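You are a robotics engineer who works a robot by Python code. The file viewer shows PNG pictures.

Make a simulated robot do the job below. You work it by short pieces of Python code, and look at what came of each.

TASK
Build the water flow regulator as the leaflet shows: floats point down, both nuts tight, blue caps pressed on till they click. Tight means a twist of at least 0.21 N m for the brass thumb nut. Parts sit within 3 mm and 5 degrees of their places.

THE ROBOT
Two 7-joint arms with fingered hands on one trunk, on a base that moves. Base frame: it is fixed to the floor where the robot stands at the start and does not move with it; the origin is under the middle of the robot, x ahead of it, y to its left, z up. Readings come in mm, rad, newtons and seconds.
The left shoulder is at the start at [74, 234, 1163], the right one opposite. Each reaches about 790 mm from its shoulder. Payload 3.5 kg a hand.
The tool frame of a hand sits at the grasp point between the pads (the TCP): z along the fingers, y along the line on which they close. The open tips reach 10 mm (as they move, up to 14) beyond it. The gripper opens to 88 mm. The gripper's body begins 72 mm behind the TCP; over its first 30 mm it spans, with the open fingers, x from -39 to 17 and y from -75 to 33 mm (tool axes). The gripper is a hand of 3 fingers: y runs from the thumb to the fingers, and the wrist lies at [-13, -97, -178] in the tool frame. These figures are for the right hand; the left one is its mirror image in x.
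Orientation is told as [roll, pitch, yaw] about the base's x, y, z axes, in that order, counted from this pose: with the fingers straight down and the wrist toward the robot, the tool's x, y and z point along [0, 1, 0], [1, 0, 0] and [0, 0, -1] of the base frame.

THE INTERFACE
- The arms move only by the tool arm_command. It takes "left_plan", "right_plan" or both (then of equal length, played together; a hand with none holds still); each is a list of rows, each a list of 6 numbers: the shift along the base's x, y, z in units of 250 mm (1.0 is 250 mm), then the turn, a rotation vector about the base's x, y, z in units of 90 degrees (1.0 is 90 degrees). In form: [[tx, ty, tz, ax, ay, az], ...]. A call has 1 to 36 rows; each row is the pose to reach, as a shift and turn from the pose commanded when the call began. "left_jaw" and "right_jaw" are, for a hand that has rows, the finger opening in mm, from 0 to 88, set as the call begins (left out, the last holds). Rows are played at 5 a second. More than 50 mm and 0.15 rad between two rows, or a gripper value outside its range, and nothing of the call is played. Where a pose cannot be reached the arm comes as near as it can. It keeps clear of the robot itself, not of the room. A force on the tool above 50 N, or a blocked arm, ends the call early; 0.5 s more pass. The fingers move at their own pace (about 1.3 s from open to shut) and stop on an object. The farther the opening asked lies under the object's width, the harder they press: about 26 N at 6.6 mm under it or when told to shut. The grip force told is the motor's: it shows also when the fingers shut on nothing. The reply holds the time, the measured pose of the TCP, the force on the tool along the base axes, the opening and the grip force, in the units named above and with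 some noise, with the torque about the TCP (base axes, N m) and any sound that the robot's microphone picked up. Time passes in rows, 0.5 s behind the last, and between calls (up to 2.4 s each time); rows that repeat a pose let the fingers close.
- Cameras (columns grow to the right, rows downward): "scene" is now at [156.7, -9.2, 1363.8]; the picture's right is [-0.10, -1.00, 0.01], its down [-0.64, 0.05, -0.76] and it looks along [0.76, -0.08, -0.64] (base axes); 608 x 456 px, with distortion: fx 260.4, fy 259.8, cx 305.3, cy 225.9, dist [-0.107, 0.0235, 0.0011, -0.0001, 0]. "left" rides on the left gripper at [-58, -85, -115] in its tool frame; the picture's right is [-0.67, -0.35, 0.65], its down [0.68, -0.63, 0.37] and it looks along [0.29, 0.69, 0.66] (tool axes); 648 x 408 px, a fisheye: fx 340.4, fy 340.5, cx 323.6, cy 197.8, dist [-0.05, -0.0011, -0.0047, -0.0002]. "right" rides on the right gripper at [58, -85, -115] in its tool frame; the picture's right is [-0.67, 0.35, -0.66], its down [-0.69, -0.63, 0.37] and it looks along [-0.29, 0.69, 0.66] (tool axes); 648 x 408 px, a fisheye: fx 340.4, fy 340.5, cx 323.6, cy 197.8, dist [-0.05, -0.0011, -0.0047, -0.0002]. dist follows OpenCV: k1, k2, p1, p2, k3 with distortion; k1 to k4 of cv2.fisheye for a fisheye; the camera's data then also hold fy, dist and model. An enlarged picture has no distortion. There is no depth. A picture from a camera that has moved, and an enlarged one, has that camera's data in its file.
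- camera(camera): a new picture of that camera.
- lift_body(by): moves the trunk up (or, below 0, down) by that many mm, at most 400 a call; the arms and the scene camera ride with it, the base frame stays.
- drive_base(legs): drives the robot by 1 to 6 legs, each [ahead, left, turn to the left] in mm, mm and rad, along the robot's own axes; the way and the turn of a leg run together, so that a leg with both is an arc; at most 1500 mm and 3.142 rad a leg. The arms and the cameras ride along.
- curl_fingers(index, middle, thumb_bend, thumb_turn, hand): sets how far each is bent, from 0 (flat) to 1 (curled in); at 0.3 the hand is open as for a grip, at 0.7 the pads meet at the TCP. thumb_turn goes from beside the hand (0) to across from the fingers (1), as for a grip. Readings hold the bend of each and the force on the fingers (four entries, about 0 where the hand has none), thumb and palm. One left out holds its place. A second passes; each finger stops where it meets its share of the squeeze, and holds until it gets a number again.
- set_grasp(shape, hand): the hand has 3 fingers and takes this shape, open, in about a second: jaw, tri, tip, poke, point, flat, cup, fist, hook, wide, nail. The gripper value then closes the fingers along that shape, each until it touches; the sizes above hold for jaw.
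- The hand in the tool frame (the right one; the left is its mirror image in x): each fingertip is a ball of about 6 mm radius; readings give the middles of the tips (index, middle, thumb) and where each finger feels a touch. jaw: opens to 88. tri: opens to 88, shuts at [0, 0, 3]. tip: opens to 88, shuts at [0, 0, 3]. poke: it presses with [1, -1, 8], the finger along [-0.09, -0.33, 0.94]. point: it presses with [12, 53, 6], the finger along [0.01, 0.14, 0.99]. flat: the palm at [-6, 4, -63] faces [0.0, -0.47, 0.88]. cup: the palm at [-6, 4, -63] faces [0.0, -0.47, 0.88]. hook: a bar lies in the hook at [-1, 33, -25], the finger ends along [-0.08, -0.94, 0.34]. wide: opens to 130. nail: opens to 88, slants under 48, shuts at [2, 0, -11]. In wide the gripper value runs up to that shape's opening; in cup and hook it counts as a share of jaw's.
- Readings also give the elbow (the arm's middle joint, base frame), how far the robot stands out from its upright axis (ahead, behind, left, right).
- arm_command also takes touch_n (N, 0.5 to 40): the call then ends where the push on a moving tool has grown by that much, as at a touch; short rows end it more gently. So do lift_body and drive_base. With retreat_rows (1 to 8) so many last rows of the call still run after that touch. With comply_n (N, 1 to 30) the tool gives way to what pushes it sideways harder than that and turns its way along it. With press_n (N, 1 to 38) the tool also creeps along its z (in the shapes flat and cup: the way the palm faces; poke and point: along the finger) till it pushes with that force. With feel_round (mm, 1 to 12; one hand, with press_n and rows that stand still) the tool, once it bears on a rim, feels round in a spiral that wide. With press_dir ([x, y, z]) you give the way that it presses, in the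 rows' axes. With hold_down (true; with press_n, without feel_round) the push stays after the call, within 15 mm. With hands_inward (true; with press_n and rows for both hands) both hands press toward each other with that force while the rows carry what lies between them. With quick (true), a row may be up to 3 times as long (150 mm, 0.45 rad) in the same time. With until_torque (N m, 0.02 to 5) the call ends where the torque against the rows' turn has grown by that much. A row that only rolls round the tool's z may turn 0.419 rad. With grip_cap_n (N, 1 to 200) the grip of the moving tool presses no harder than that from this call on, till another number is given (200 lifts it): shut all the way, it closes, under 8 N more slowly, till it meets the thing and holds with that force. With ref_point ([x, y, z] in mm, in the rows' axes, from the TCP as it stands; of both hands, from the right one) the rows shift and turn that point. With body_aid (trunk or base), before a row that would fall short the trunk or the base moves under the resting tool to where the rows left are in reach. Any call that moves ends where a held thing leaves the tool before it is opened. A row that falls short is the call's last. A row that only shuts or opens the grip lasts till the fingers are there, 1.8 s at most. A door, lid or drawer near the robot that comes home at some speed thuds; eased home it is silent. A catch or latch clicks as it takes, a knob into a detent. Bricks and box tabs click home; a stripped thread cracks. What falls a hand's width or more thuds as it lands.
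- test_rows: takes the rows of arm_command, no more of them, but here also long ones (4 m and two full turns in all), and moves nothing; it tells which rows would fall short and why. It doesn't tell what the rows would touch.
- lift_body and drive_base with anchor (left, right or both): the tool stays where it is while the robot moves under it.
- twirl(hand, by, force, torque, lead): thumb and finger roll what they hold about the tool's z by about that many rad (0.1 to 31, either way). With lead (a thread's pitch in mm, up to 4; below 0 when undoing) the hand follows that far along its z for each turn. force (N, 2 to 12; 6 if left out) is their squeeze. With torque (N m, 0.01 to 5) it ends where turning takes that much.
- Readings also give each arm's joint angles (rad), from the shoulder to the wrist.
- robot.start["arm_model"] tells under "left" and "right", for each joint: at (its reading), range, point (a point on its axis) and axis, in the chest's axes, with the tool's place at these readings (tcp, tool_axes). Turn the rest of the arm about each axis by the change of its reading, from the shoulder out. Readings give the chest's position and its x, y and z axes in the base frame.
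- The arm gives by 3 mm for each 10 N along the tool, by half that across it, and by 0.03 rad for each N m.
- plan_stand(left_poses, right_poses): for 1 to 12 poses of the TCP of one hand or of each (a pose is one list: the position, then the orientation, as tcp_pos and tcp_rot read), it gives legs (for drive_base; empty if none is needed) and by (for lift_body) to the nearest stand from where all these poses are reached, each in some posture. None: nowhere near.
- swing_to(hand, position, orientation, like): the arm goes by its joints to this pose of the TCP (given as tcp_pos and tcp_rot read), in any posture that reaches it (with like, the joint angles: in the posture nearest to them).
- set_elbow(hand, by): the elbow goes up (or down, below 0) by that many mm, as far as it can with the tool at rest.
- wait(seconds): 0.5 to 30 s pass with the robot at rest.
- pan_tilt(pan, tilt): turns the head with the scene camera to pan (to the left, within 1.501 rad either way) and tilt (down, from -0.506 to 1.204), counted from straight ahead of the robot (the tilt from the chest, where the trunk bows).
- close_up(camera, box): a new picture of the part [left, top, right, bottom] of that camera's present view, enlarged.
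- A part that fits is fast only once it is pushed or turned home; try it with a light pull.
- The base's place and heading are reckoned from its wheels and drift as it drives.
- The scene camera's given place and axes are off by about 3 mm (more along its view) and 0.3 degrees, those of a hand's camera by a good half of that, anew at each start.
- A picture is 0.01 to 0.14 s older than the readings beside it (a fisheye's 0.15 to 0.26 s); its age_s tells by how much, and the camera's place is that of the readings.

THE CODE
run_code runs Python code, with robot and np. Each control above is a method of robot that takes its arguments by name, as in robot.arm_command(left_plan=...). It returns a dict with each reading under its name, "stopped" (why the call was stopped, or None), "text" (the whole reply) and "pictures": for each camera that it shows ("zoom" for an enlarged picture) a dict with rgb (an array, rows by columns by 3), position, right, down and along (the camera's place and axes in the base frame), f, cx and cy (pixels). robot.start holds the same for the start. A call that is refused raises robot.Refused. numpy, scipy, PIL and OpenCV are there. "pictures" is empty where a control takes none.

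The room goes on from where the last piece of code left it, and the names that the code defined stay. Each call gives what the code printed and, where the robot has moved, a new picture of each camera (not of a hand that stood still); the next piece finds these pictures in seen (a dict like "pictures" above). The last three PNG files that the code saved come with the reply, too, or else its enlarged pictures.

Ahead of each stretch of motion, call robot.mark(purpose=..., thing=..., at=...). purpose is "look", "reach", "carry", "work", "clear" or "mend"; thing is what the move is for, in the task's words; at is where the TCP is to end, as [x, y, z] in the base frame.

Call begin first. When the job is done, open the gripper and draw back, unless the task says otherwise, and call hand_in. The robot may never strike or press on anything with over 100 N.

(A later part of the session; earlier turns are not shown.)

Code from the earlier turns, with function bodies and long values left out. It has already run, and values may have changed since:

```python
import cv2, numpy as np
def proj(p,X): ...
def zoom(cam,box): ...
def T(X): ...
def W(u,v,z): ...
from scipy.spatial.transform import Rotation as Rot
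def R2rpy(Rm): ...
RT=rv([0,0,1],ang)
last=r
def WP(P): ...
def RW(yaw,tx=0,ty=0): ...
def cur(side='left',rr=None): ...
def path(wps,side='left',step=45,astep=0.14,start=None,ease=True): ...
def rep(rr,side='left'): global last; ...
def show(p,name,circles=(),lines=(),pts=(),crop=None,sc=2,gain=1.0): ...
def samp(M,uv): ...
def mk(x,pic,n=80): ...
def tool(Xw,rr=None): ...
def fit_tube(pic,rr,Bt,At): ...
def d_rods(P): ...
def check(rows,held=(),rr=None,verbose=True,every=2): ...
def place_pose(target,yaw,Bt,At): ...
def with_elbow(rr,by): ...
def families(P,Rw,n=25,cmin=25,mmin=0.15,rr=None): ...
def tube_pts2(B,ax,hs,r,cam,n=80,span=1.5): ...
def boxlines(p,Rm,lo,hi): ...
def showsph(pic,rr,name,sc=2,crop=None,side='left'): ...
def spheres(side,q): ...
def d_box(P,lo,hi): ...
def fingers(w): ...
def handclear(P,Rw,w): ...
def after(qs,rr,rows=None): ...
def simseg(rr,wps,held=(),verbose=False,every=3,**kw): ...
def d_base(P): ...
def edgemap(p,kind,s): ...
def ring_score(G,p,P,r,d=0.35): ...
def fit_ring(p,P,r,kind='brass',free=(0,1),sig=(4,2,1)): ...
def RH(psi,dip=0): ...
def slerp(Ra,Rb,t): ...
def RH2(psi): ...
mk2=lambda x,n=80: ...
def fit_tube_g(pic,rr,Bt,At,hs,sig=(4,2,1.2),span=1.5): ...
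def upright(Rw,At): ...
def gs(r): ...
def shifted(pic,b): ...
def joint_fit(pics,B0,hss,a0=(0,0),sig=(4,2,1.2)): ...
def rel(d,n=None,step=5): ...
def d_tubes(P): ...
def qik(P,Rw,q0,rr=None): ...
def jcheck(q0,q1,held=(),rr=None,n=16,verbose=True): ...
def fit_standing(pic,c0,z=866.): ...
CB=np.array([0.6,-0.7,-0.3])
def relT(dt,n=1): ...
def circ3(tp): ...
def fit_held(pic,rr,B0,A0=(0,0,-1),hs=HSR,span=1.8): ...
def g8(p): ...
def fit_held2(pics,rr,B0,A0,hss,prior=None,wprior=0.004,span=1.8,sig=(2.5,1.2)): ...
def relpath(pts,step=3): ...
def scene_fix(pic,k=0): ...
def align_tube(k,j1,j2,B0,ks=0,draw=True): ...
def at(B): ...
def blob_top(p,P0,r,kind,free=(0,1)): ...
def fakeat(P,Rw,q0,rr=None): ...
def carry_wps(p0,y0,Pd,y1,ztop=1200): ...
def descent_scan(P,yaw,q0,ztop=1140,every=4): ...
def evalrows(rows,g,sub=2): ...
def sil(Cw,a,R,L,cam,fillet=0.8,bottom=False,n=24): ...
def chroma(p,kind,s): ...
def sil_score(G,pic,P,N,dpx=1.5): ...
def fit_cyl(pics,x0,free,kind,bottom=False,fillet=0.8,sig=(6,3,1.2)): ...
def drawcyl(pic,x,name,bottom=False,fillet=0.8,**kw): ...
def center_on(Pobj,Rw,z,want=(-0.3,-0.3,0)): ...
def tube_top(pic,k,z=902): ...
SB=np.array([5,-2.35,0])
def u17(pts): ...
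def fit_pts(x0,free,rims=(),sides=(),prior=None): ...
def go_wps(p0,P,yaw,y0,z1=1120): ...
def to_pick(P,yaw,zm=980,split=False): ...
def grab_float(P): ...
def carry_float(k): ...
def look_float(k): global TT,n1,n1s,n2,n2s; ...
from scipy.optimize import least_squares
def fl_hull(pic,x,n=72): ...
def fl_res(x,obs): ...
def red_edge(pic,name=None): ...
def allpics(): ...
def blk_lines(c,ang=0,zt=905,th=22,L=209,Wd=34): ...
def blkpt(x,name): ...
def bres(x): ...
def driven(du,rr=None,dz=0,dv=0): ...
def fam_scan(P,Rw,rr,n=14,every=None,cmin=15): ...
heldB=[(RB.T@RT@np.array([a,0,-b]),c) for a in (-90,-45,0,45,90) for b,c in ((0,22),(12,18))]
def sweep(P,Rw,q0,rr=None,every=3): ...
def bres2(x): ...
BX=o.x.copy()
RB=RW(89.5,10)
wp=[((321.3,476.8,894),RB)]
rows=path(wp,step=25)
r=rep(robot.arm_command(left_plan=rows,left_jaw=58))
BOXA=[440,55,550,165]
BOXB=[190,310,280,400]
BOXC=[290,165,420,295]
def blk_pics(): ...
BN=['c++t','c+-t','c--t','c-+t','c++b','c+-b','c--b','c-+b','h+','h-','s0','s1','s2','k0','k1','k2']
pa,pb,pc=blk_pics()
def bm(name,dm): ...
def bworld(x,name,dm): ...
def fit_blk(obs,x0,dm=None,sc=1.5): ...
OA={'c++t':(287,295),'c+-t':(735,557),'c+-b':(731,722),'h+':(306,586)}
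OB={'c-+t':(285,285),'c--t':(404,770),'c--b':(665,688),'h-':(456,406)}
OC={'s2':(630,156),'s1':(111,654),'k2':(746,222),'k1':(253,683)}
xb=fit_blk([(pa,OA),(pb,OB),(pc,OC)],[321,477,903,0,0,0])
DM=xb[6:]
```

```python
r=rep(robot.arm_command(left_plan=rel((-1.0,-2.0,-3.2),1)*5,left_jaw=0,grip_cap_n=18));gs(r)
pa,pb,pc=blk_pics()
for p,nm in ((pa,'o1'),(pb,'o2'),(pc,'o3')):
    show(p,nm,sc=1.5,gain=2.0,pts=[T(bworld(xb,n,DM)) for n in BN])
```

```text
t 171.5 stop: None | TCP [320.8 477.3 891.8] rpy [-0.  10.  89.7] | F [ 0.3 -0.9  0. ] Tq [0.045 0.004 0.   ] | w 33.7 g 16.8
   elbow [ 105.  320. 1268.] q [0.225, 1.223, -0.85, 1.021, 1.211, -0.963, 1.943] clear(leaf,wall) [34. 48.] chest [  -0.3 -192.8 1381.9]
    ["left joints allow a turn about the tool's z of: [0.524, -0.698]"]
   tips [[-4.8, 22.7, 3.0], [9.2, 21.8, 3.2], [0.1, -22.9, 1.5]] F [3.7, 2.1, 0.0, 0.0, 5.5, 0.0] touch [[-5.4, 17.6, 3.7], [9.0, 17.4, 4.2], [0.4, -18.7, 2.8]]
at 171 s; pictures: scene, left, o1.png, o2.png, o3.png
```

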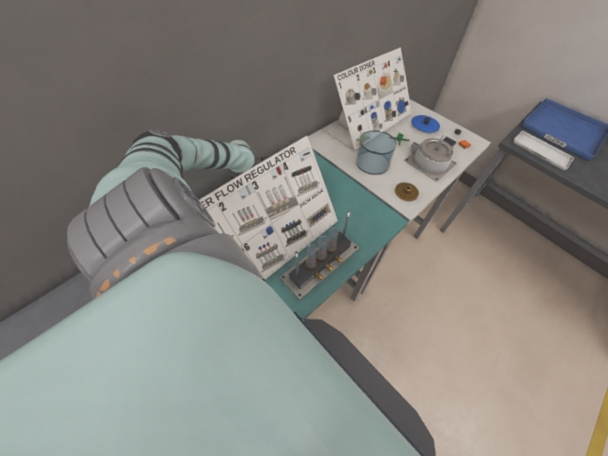

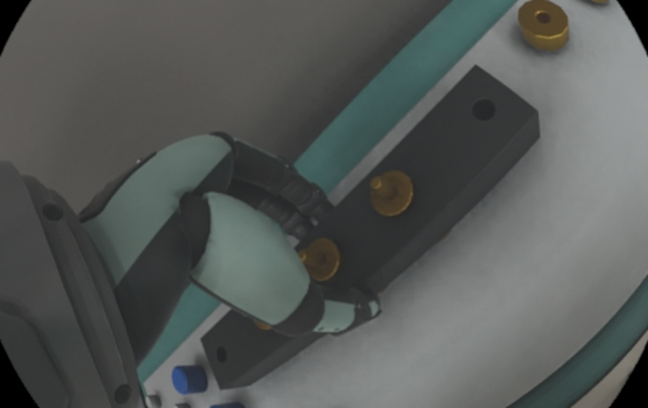

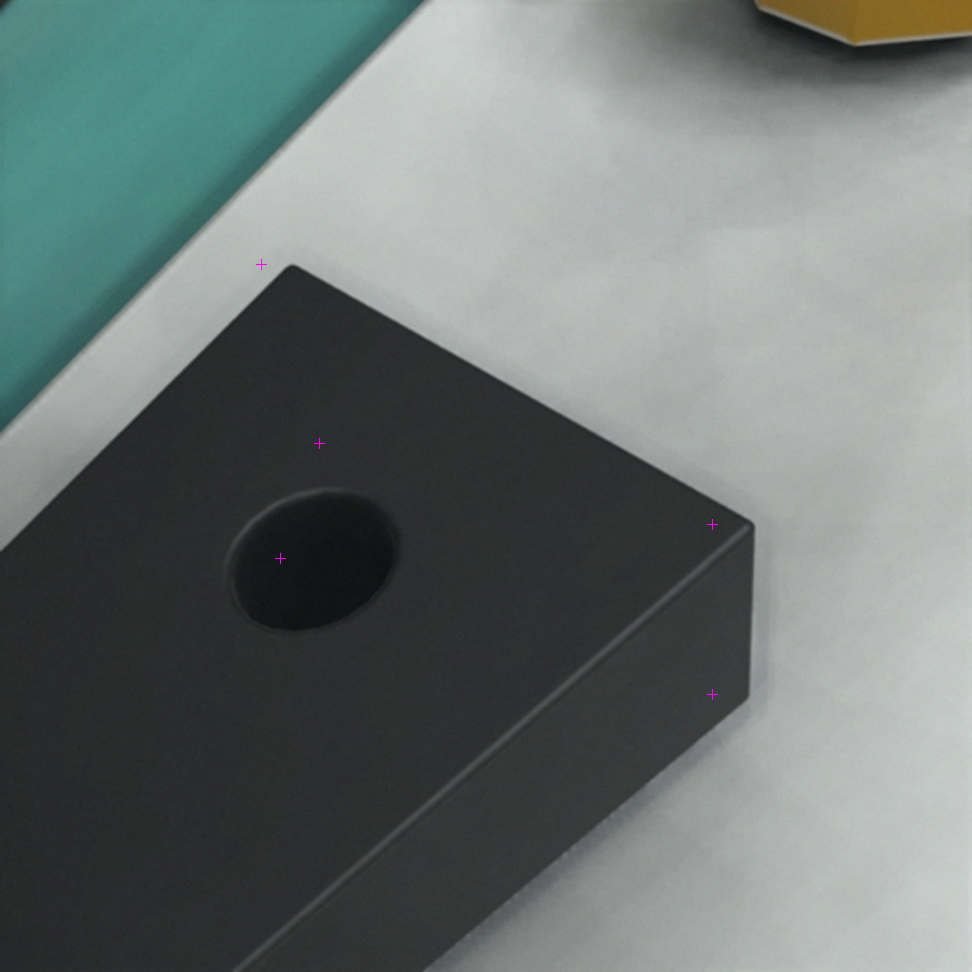

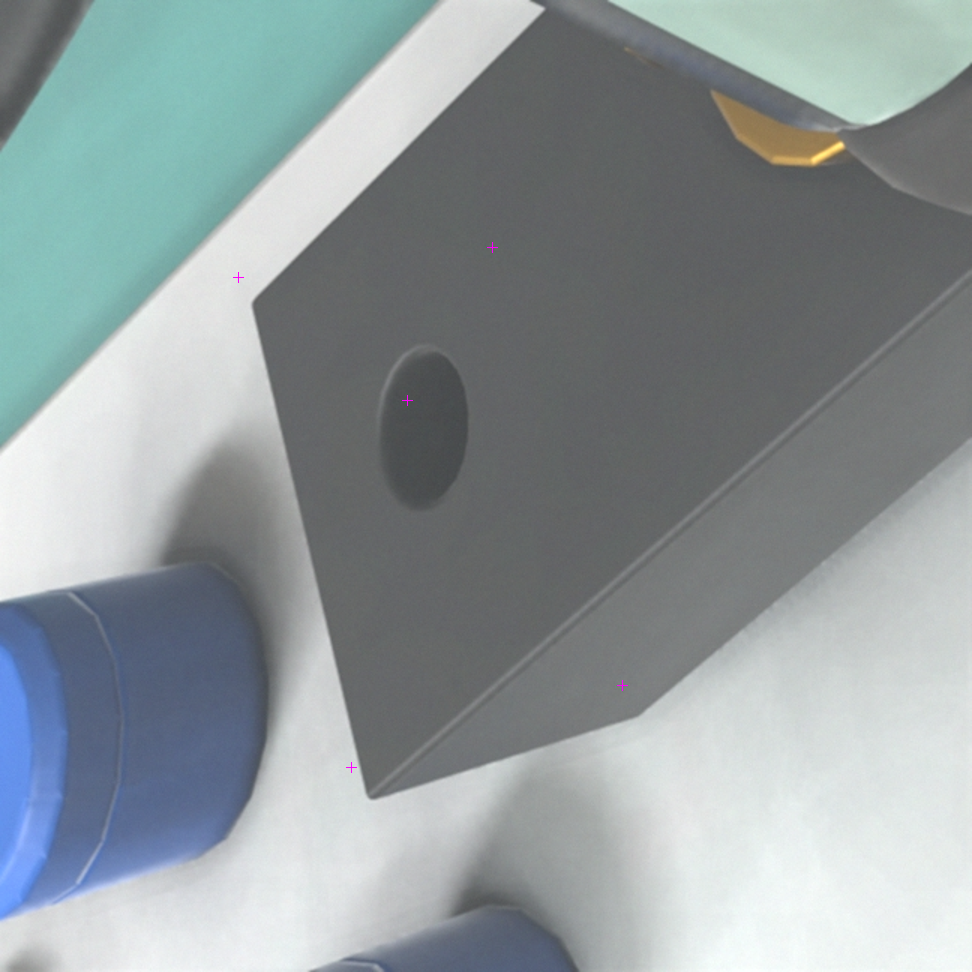

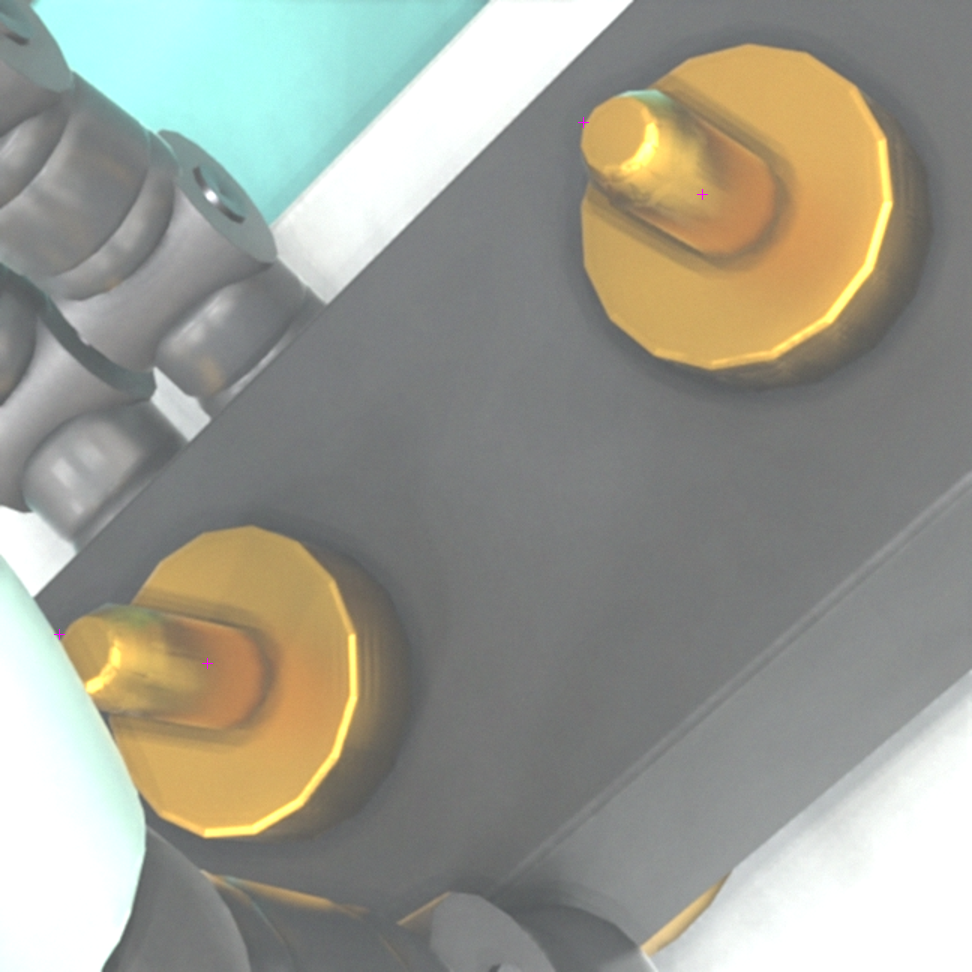

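```python
robot.mark(purpose='carry',thing='top block over the rods',at=list(W(334,88,1014)))
r=rep(robot.arm_command(left_plan=rel((0,0,12),3)+rel((0,0,12),1)));gs(r)
pa,pb,pc=blk_pics()
for p,nm in ((pa,'o1'),(pb,'o2'),(pc,'o3')):
    show(p,nm,sc=1.5,gain=2.0)
```

```text
t 173.2 stop: None | TCP [321.  475.  903.4] rpy [ 0.1 10.1 89.8] | F [-0.2 -0.4 -3. ] Tq [ 0.014 -0.003  0.03 ] | w 30.0 g 18.0
   elbow [ 103.  326. 1280.] q [0.209, 1.264, -0.841, 1.082, 1.223, -0.988, 1.97] clear(leaf,wall) [41. 48.] chest [  -0.5 -191.9 1381.7]
    ["left joints allow a turn about the tool's z of: [0.698, -0.873]"]
   tips [[-4.5, 21.2, 3.5], [10.3, 19.8, 3.2], [-0.7, -21.8, 2.8]] F [10.2, 6.0, 0.0, 0.0, 16.3, 0.0] touch [[-5.5, 17.8, 4.7], [9.4, 17.6, 4.2], [0.1, -18.9, 2.5]]
at 173 s; pictures: scene, left, o1.png, o2.png, o3.png
```

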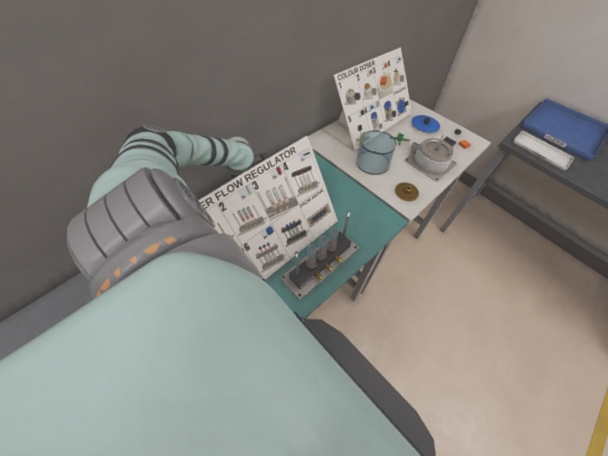

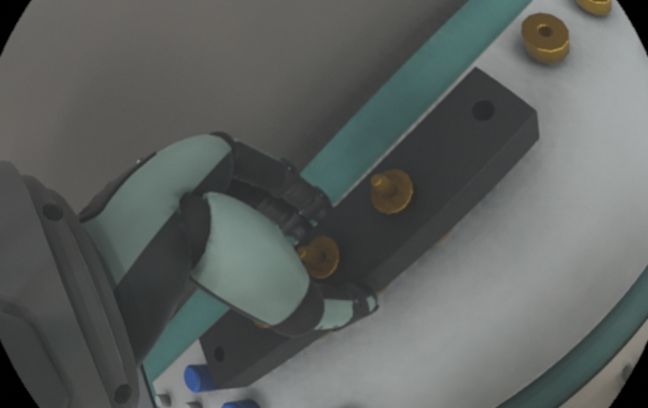

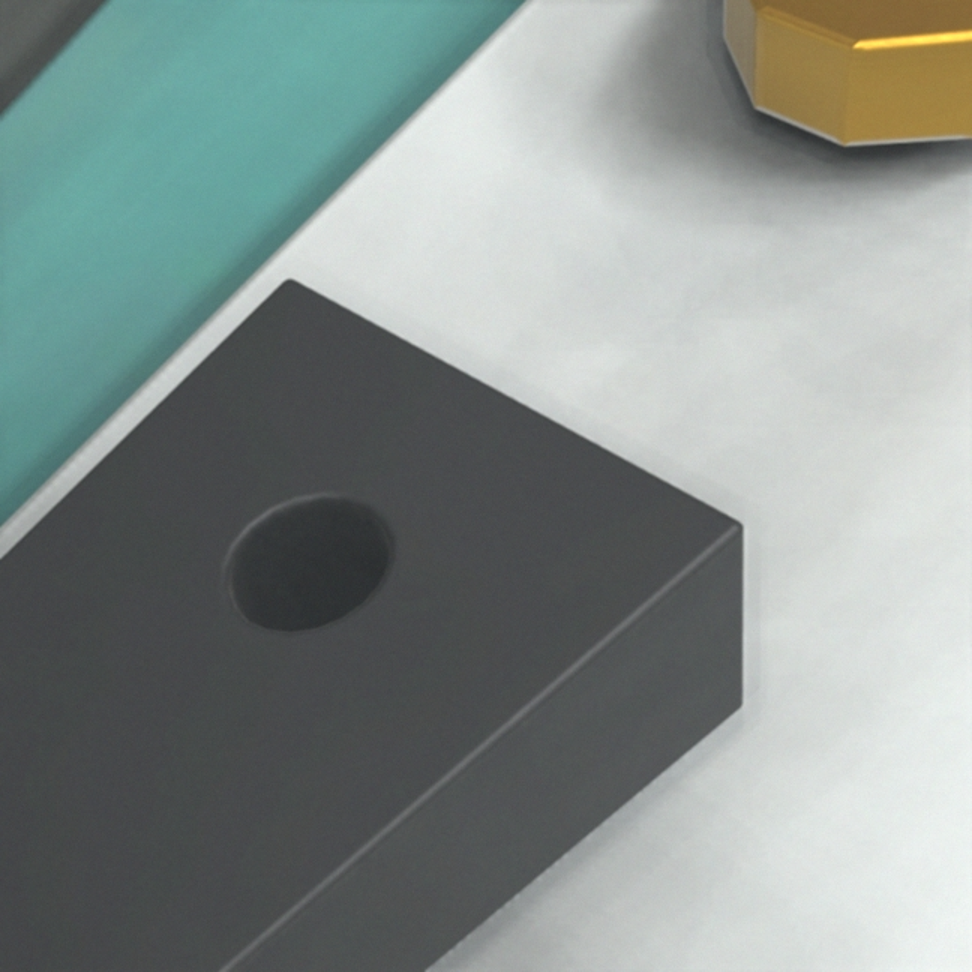

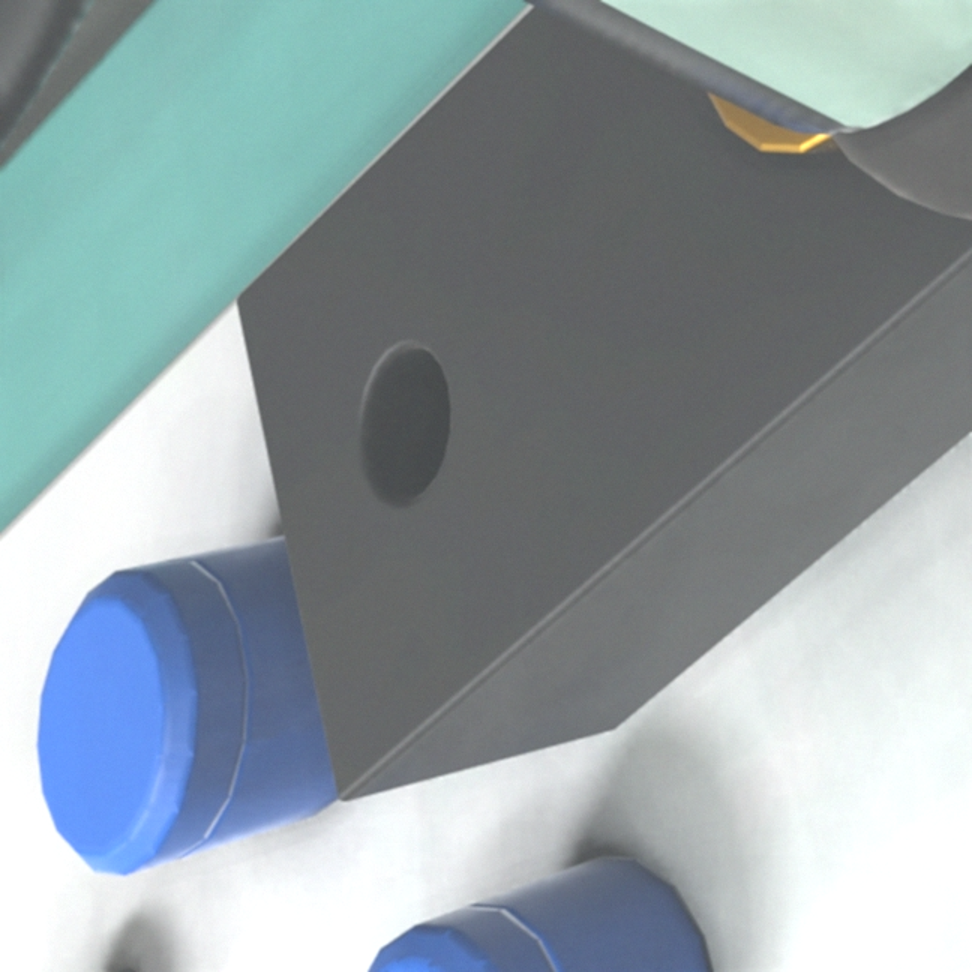

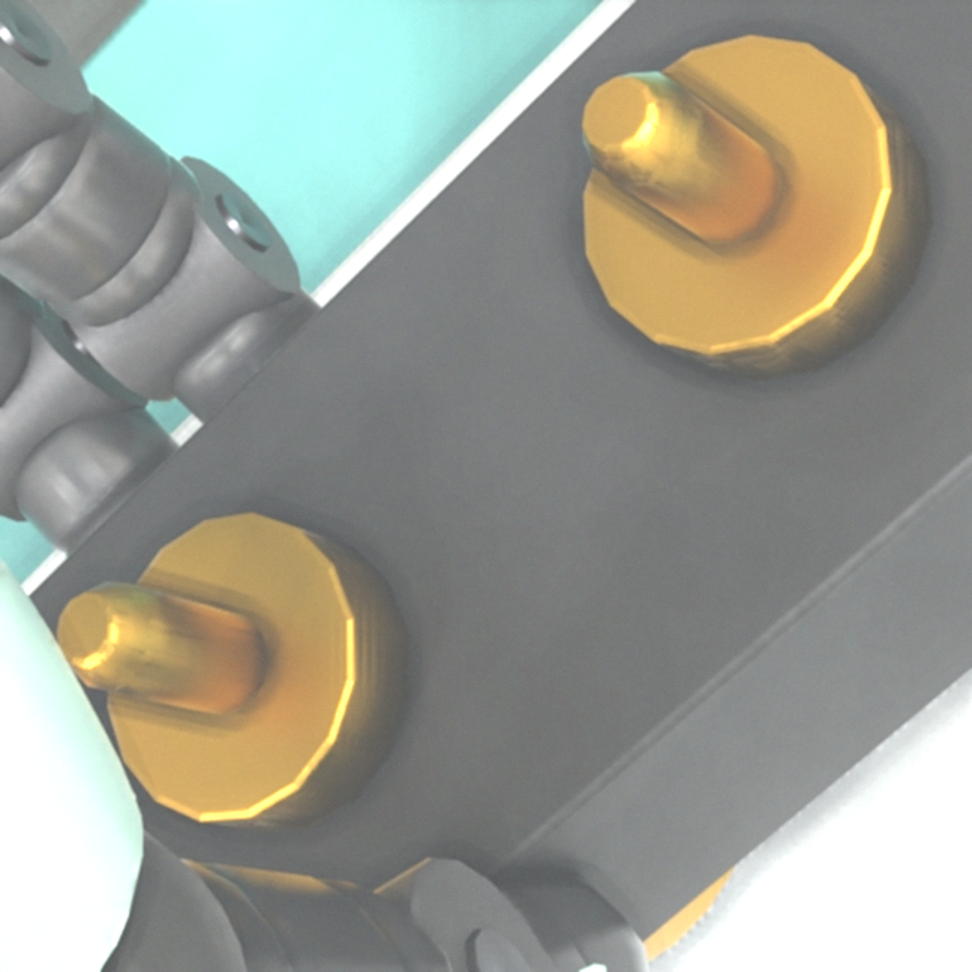

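```python
OA={'c++t':(289,277),'c+-t':(744,524),'c+-b':(742,708),'h+':(310,562)}
OB={'c-+t':(236,299),'c--t':(341,801),'c--b':(616,729),'h-':(405,424)}
OC={'s2':(618,115),'s1':(87,628),'k2':(738,194),'k1':(231,668)}
xb=fit_blk([(pa,OA),(pb,OB),(pc,OC)],[321,477,913,0,0,0],DM)
def inhand(x):
    p,Rm=cur();return Rm.T@(WP(x[:3])-p),Rm.T@RT@Rot.from_rotvec(x[3:6]).as_matrix()
Bt,Br=inhand(xb);print(Bt,Br.round(3))
RZ180=Rot.from_rotvec([0,0,np.pi]).as_matrix()
def blk_pose(Ptop,ang=0):
    Rb=RT@Rot.from_rotvec([0,0,ang]).as_matrix()@RZ180;Rw=Rb@Br.T
    return T(WP(Ptop)-Rw@Bt),Rw
Pd,RP=blk_pose((334.3,88,1088));print(Pd,np.degrees(R2rpy(RT.T@RP)))
p0=T(cur()[0])
rows1=path([(p0+[0,0,130],None)],step=35);qs=check(rows1,heldB,every=1)
g=after(qs,last,rows1)
wpsB=[((320,468,1115),RB),((326,430,1185),RW(60,9)),((345,330,1200),RW(0,8)),((350,215,1195),RW(-60,7)),((337,120,1150),RW(-88,6)),(Pd,RP)]
g=simseg(g,wpsB,held=heldB,verbose=True,every=2,astep=0.12)
```

```text
pos [322.24 473.96 913.92] rot deg [-1.72  1.14 -0.11] dims [] rms 0.08 max 0.2
[ -1.18   -2.837 -10.185] [[-1.     0.002 -0.018]
 [ 0.005  0.989 -0.146]
 [ 0.017 -0.146 -0.989]]
[ 335.29    86.682 1077.49 ] [ -1.028   8.414 -90.293]
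0 [318. 478. 922.] elb [  94.  332. 1292.] [ 0.2   1.31 -0.83  1.15  1.25 -1.02  1.99] leaf,wall,rod,held [ 50.  48. 283. 124.] lim 1.01
1 [318. 478. 954.] elb [  87.  341. 1319.] [ 0.18  1.41 -0.81  1.26  1.3  -1.06  2.03] leaf,wall,rod,held [ 59.  48. 298. 130.] lim 0.97
2 [318. 478. 987.] elb [  81.  346. 1346.] [ 0.16  1.5  -0.79  1.35  1.36 -1.1   2.05] leaf,wall,rod,held [ 71.  48. 306. 137.] lim 0.95
3 [ 318.  478. 1019.] elb [  76.  349. 1373.] [ 0.15  1.59 -0.78  1.42  1.43 -1.12  2.06] leaf,wall,rod,held [ 79.  48. 316. 142.] lim 0.95
4 [ 318.  478. 1035.] elb [  74.  349. 1386.] [ 0.15  1.64 -0.77  1.46  1.47 -1.13  2.05] leaf,wall,rod,held [ 87.  48. 322. 142.] lim 0.93
rows 5 worst leaf,wall,rod/held,limit [ 49.78  47.57 124.33   0.93]
0 [ 318.  477. 1058.] elb [  71.  349. 1405.] [ 0.15  1.7  -0.75  1.5   1.52 -1.15  2.05] leaf,wall,rod,held [ 99.  49. 331. 141.] lim 0.87
2 [ 317.  464. 1142.] elb [  60.  335. 1479.] [ 0.14  1.95 -0.72  1.66  1.7  -1.13  1.98] leaf,wall,rod,held [128.  62. 339. 124.] lim 0.61
4 [ 320.  448. 1174.] elb [  53.  319. 1517.] [ 0.15  2.09 -0.76  1.75  1.73 -0.95  1.72] leaf,wall,rod,held [133.  79. 339.  97.] lim 0.47
6 [ 323.  431. 1187.] elb [  47.  309. 1536.] [ 0.19  2.17 -0.82  1.82  1.74 -0.78  1.45] leaf,wall,rod,held [132.  98. 338.  72.] lim 0.4
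8 [ 327.  411. 1193.] elb [  40.  304. 1544.] [ 0.24  2.2  -0.88  1.87  1.77 -0.66  1.17] leaf,wall,rod,held [127. 123. 338.  51.] lim 0.36
10 [ 333.  389. 1198.] elb [  34.  303. 1546.] [ 0.32  2.21 -0.93  1.91  1.86 -0.58  0.86] leaf,wall,rod,held [121. 150. 338.  42.] lim 0.35
12 [ 338.  365. 1201.] elb [  28.  305. 1543.] [ 0.42  2.21 -0.99  1.94  1.99 -0.55  0.51] leaf,wall,rod,held [116. 170. 326.  47.] lim 0.36
14 [ 341.  341. 1202.] elb [  24.  309. 1535.] [ 0.53  2.19 -1.05  1.96  2.14 -0.57  0.18] leaf,wall,rod,held [104. 182. 308.  45.] lim 0.38
16 [ 343.  317. 1202.] elb [  23.  314. 1527.] [ 0.63  2.16 -1.11  1.98  2.28 -0.62 -0.12] leaf,wall,rod,held [ 96. 189. 283.  46.] lim 0.41
18 [ 345.  294. 1201.] elb [  26.  319. 1518.] [ 0.7   2.12 -1.14  1.98  2.41 -0.71 -0.38] leaf,wall,rod,held [ 97. 196. 260.  45.] lim 0.44
20 [ 346.  269. 1200.] elb [  34.  324. 1508.] [ 0.76  2.08 -1.15  1.99  2.5  -0.81 -0.58] leaf,wall,rod,held [104. 195. 239.  43.] lim 0.36
22 [ 347.  242. 1199.] elb [  45.  329. 1498.] [ 0.79  2.02 -1.14  2.    2.55 -0.92 -0.72] leaf,wall,rod,held [108. 190. 219.  41.] lim 0.31
24 [ 346.  209. 1196.] elb [  61.  333. 1485.] [ 0.82  1.95 -1.11  2.02  2.56 -1.02 -0.8 ] leaf,wall,rod,held [118. 186. 200.  61.] lim 0.3
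26 [ 341.  170. 1183.] elb [  82.  337. 1467.] [ 0.83  1.86 -1.09  2.07  2.54 -1.09 -0.87] leaf,wall,rod,held [131. 182. 179. 102.] lim 0.33
28 [ 333.  115. 1141.] elb [ 120.  339. 1430.] [ 0.83  1.68 -1.12  2.14  2.35 -1.07 -0.84] leaf,wall,rod,held [155. 180. 142.  68.] lim 0.38
30 [ 332.   90. 1079.] elb [ 152.  332. 1386.] [ 0.79  1.51 -1.2   2.11  2.1  -1.   -0.73] leaf,wall,rod,held [145. 187. 100.   1.] lim 0.41
rows 31 worst leaf,wall,rod/held,limit [95.6  48.69  0.54  0.3 ]
at 173 s; pictures: none, as the robot has not moved
```

```python
r=rep(robot.arm_command(left_plan=rows1));gs(r)
assert r['stopped'] is None and r['left_finger forces'][4]>10
rows=path(wpsB,astep=0.12);rows+=[rows[-1]];qs=check(rows,heldB,verbose=False)
tr=robot.test_rows(left_plan=rows);print(tr['text'][:400])
```

```text
t 174.6 stop: None | TCP [ 319.6  475.5 1033. ] rpy [ 0.1 10.1 89.8] | F [-0.3 -0.7 -3. ] Tq [-0.003 -0.014 -0.02 ] | w 29.5 g 17.9
   elbow [  73.  345. 1388.] q [0.164, 1.641, -0.791, 1.461, 1.466, -1.124, 2.063] clear(leaf,wall) [85. 49.] chest [  -0.8 -192.  1381.7]
    ["left joints allow a turn about the tool's z of: [0.698, -1.396]"]
   tips [[-4.5, 21.2, 3.5], [10.3, 19.8, 3.2], [-0.7, -21.8, 2.8]] F [10.1, 6.2, 0.0, 0.1, 16.3, 0.1] touch [[-5.3, 18.4, 3.6], [10.0, 17.8, 2.5], [-1.7, -19.2, 2.2]]
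rows 32 worst leaf,wall,rod/held,limit [94.33 50.19 -0.86  0.31]
every row is in reach
left fingertips at the last pose, as now bent (base frame): [[1303.0, -370.0, 1073.0], [1315.0, -378.0, 1073.0], [1328.0, -336.0, 1080.0]]
at 175 s; pictures: scene, left
```

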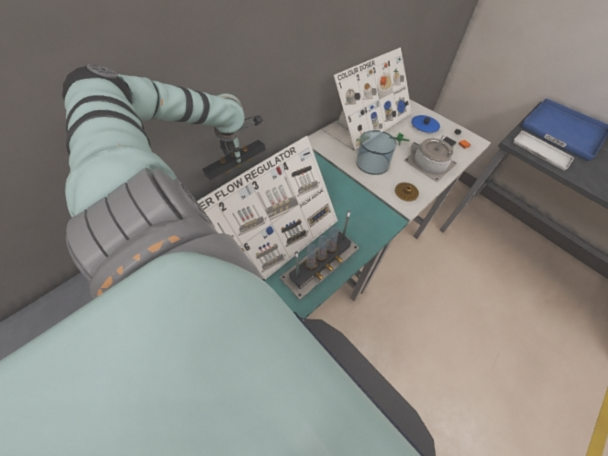

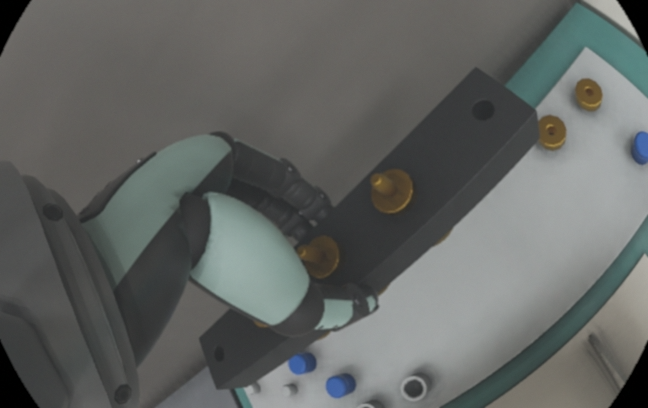

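```python
sc0=seen['scene'];sc0s=shifted(sc0,SB)
def sbox(P,w=20,h=15):
    c=np.atleast_2d(proj(shifted(seen['scene'],SB),WP(P)))[0];return [round(c[0]-w),round(c[1]-h),round(c[0]+w),round(c[1]+h)]
ref1=shifted(zoom('scene',sbox((244.5,88,1045),14,11)),SB);ref2=shifted(zoom('scene',sbox((424,88,1045),14,11)),SB)
R_=np.array(rows);print(np.abs(np.diff(R_[:,3:],axis=0)).max()*np.pi/2,R_[-3:].round(3))
assert np.abs(np.diff(R_[:,3:],axis=0)).max()*np.pi/2<0.15
r=rep(robot.arm_command(left_plan=rows));gs(r)
pa,pb,pc=blk_pics()
s1=shifted(zoom('scene',sbox((244.5,88,1055),14,11)),SB);s2=shifted(zoom('scene',sbox((424,88,1055),14,11)),SB)
show(ref1,'o1',sc=1.5,gain=1.3,circles=[((244.5,88,1043),3.2)]);show(s1,'o2',sc=1.5,gain=1.5);show(s2,'o3',sc=1.5,gain=1.5)
```

```text
0.11879968972193548 [[-0.738 -1.337  0.262 -0.034 -0.029 -1.997]
 [-0.754 -1.362  0.178 -0.032 -0.015 -1.998]
 [-0.754 -1.362  0.178 -0.032 -0.015 -1.998]]
t 182.1 stop: None | TCP [ 334.4   87.1 1077.8] rpy [ -1.1   8.2 -90.9] | F [-0.7 -0.1 -3.1] Tq [ 0.019 -0.012  0.01 ] | w 29.4 g 18.7
   elbow [ 154.  327. 1387.] q [0.782, 1.503, -1.183, 2.105, 2.098, -1.007, -0.733] clear(leaf,wall) [146. 188.] chest [   0.3 -193.2 1381.8]
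    ["left joints allow a turn about the tool's z of: [3.84, -1.396]"]
   tips [[-4.9, 20.6, 3.8], [9.0, 21.4, 1.9], [-1.4, -23.2, 2.4]] F [10.6, 5.3, 0.0, 0.0, 15.8, 0.0] touch [[-5.3, 17.1, 3.2], [8.5, 16.8, 2.3], [-1.8, -18.9, 2.0]]
at 182 s; pictures: scene, left, o1.png, o2.png, o3.png
```

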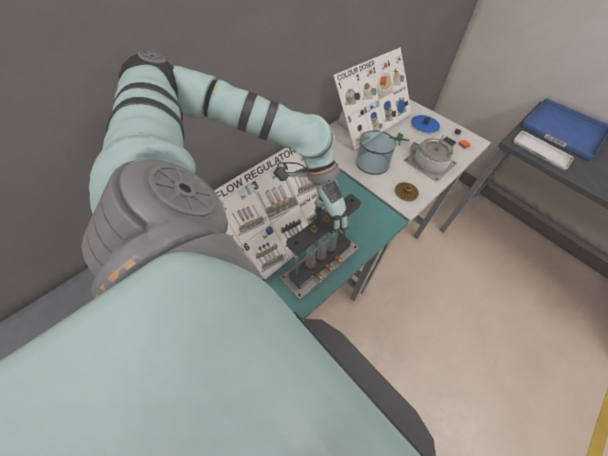

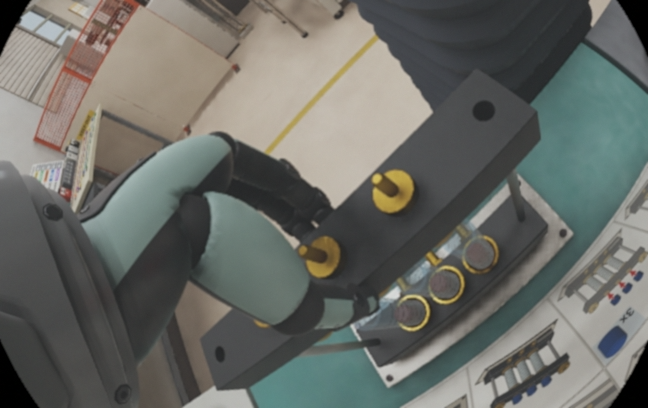

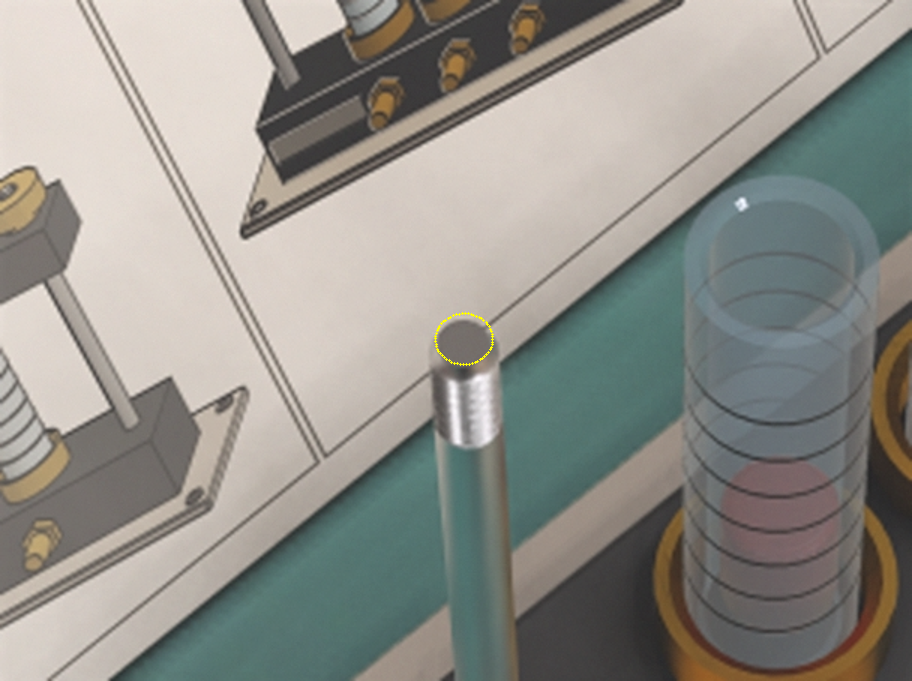

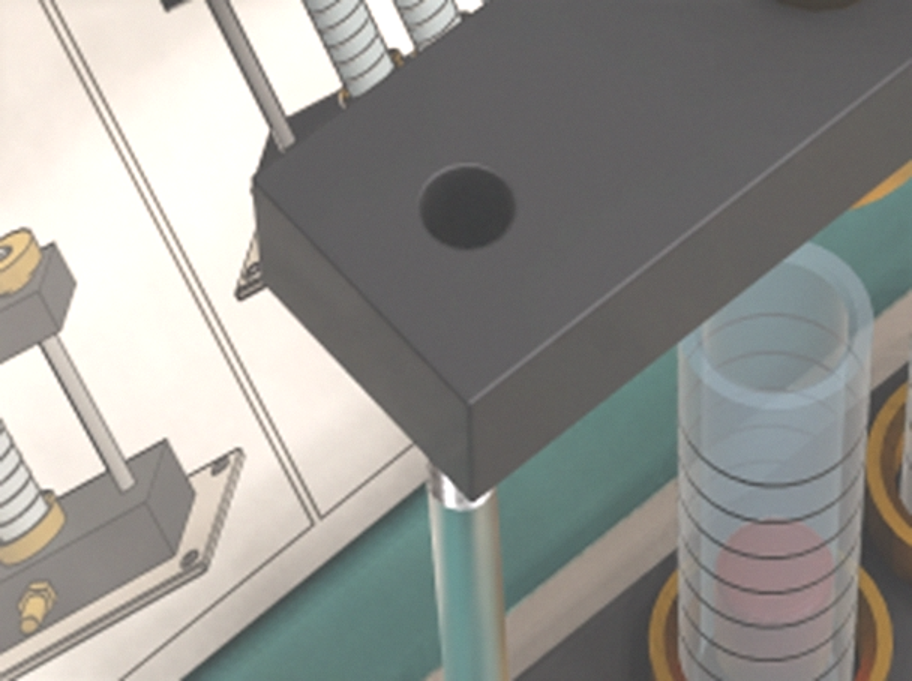

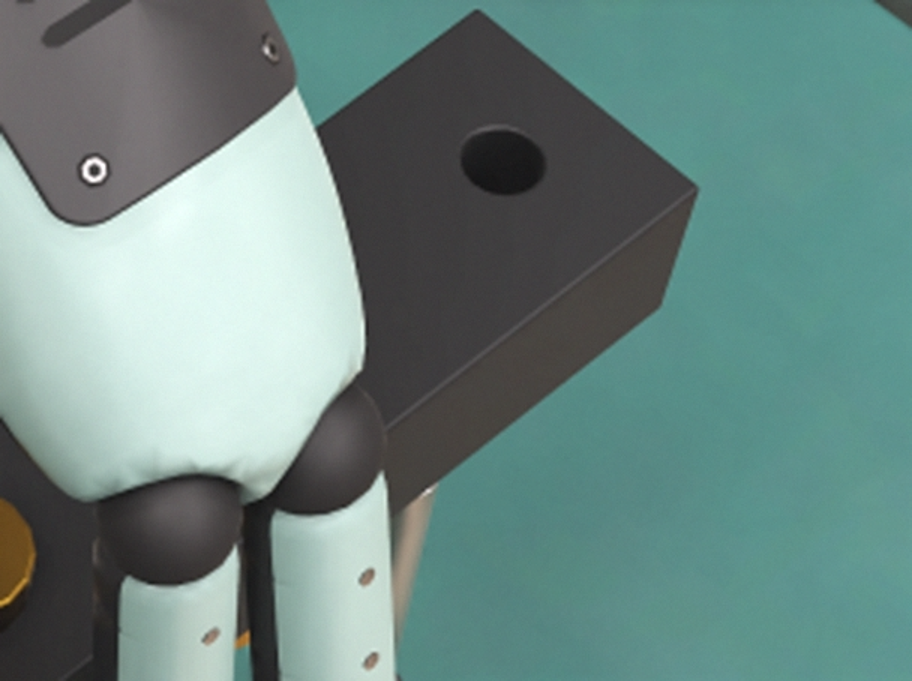

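```python
hA=zoom('left',[480,160,580,260]);hB=zoom('left',[295,295,405,405]);hC=zoom('left',[385,222,505,342])
for p,nm in ((hA,'o1'),(hB,'o2'),(hC,'o3')): show(p,nm,sc=1.5,gain=1.8)
```

```text
at 182 s; pictures: o1.png, o2.png, o3.png
```

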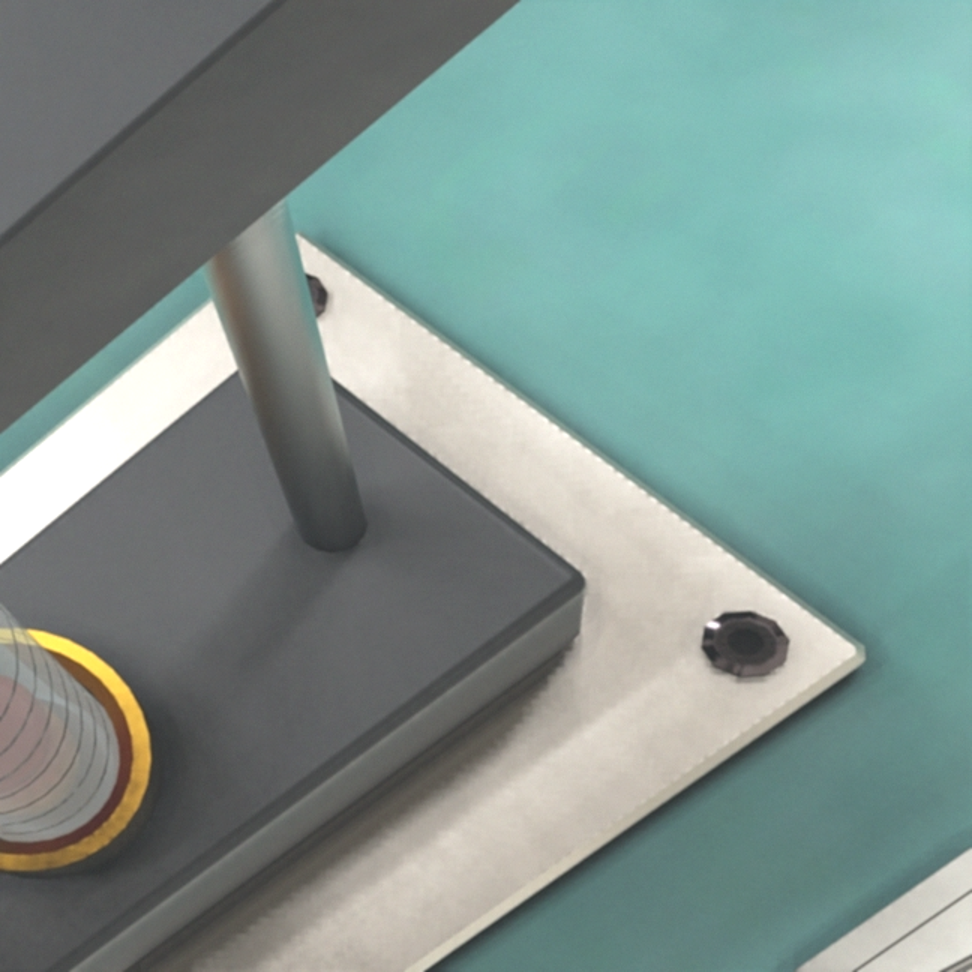

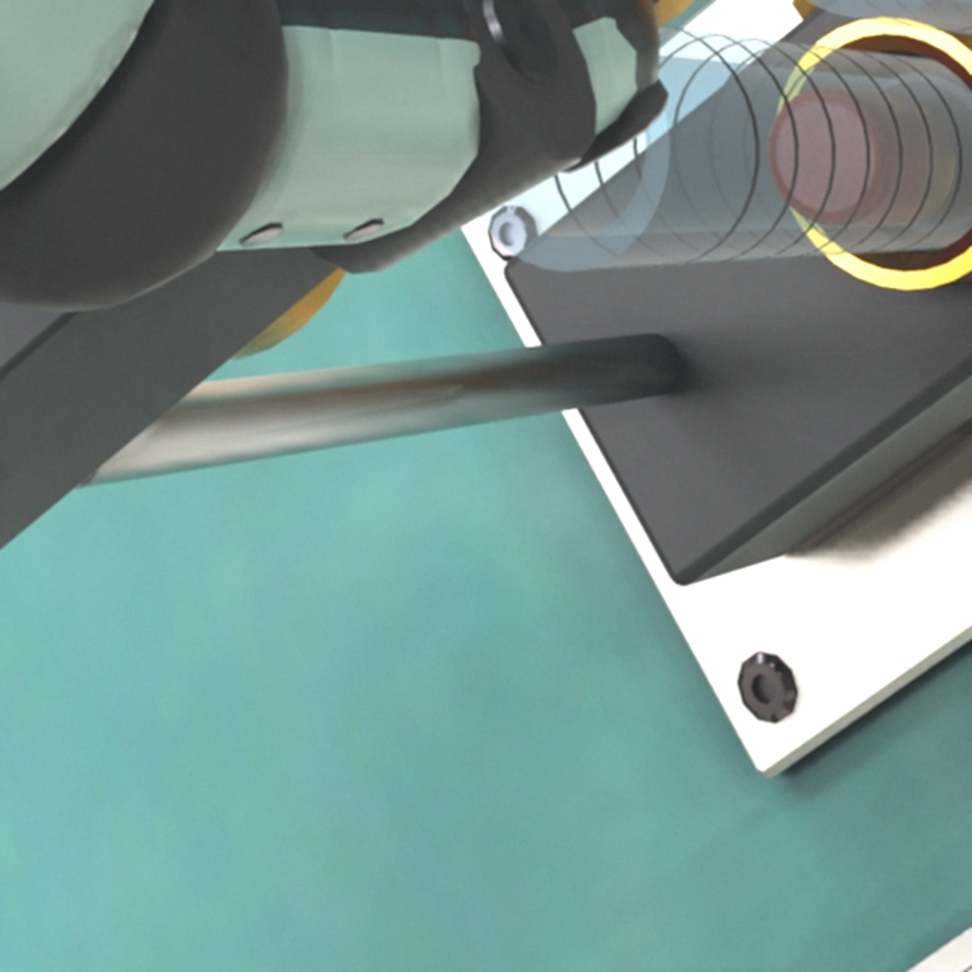

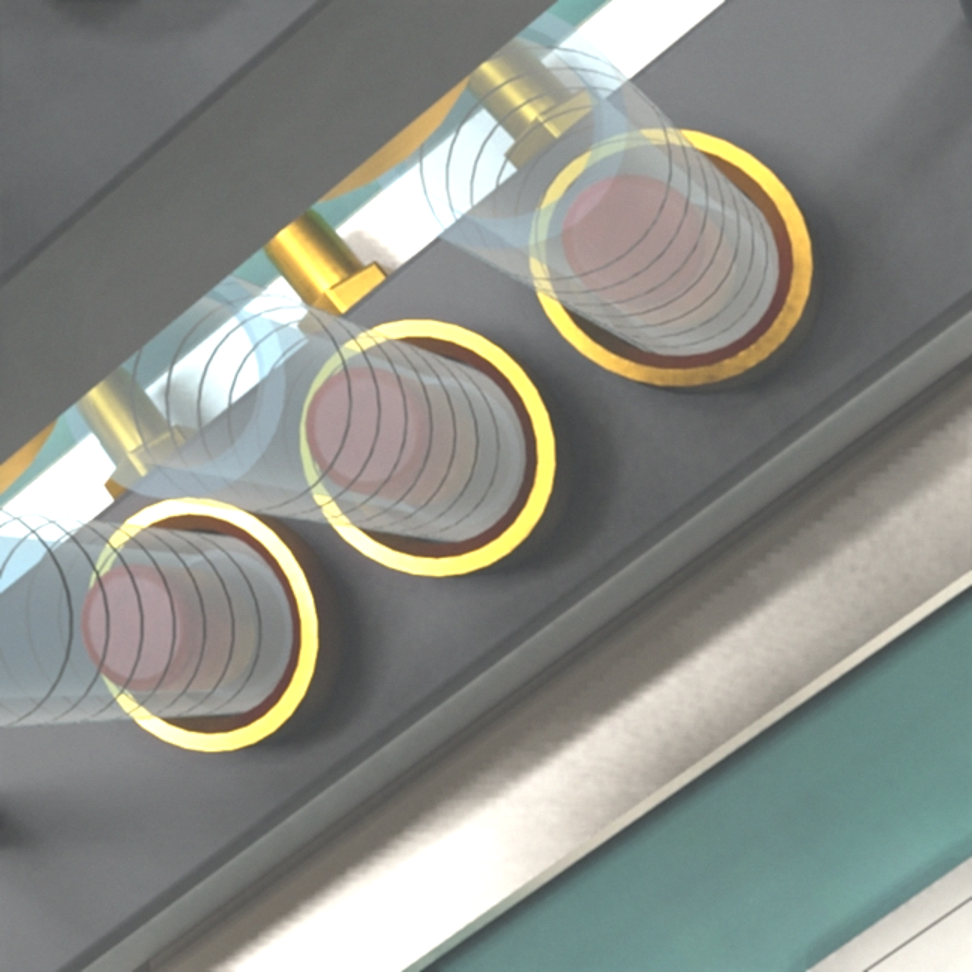

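```python
sB=shifted(zoom('scene',[278,225,362,300]),SB)
show(pa,'o1',sc=1.5,gain=1.8);show(pb,'o2',sc=1.5,gain=1.8);show(sB,'o3',sc=2.2,gain=1.4)
```

```text
at 182 s; pictures: o1.png, o2.png, o3.png
```

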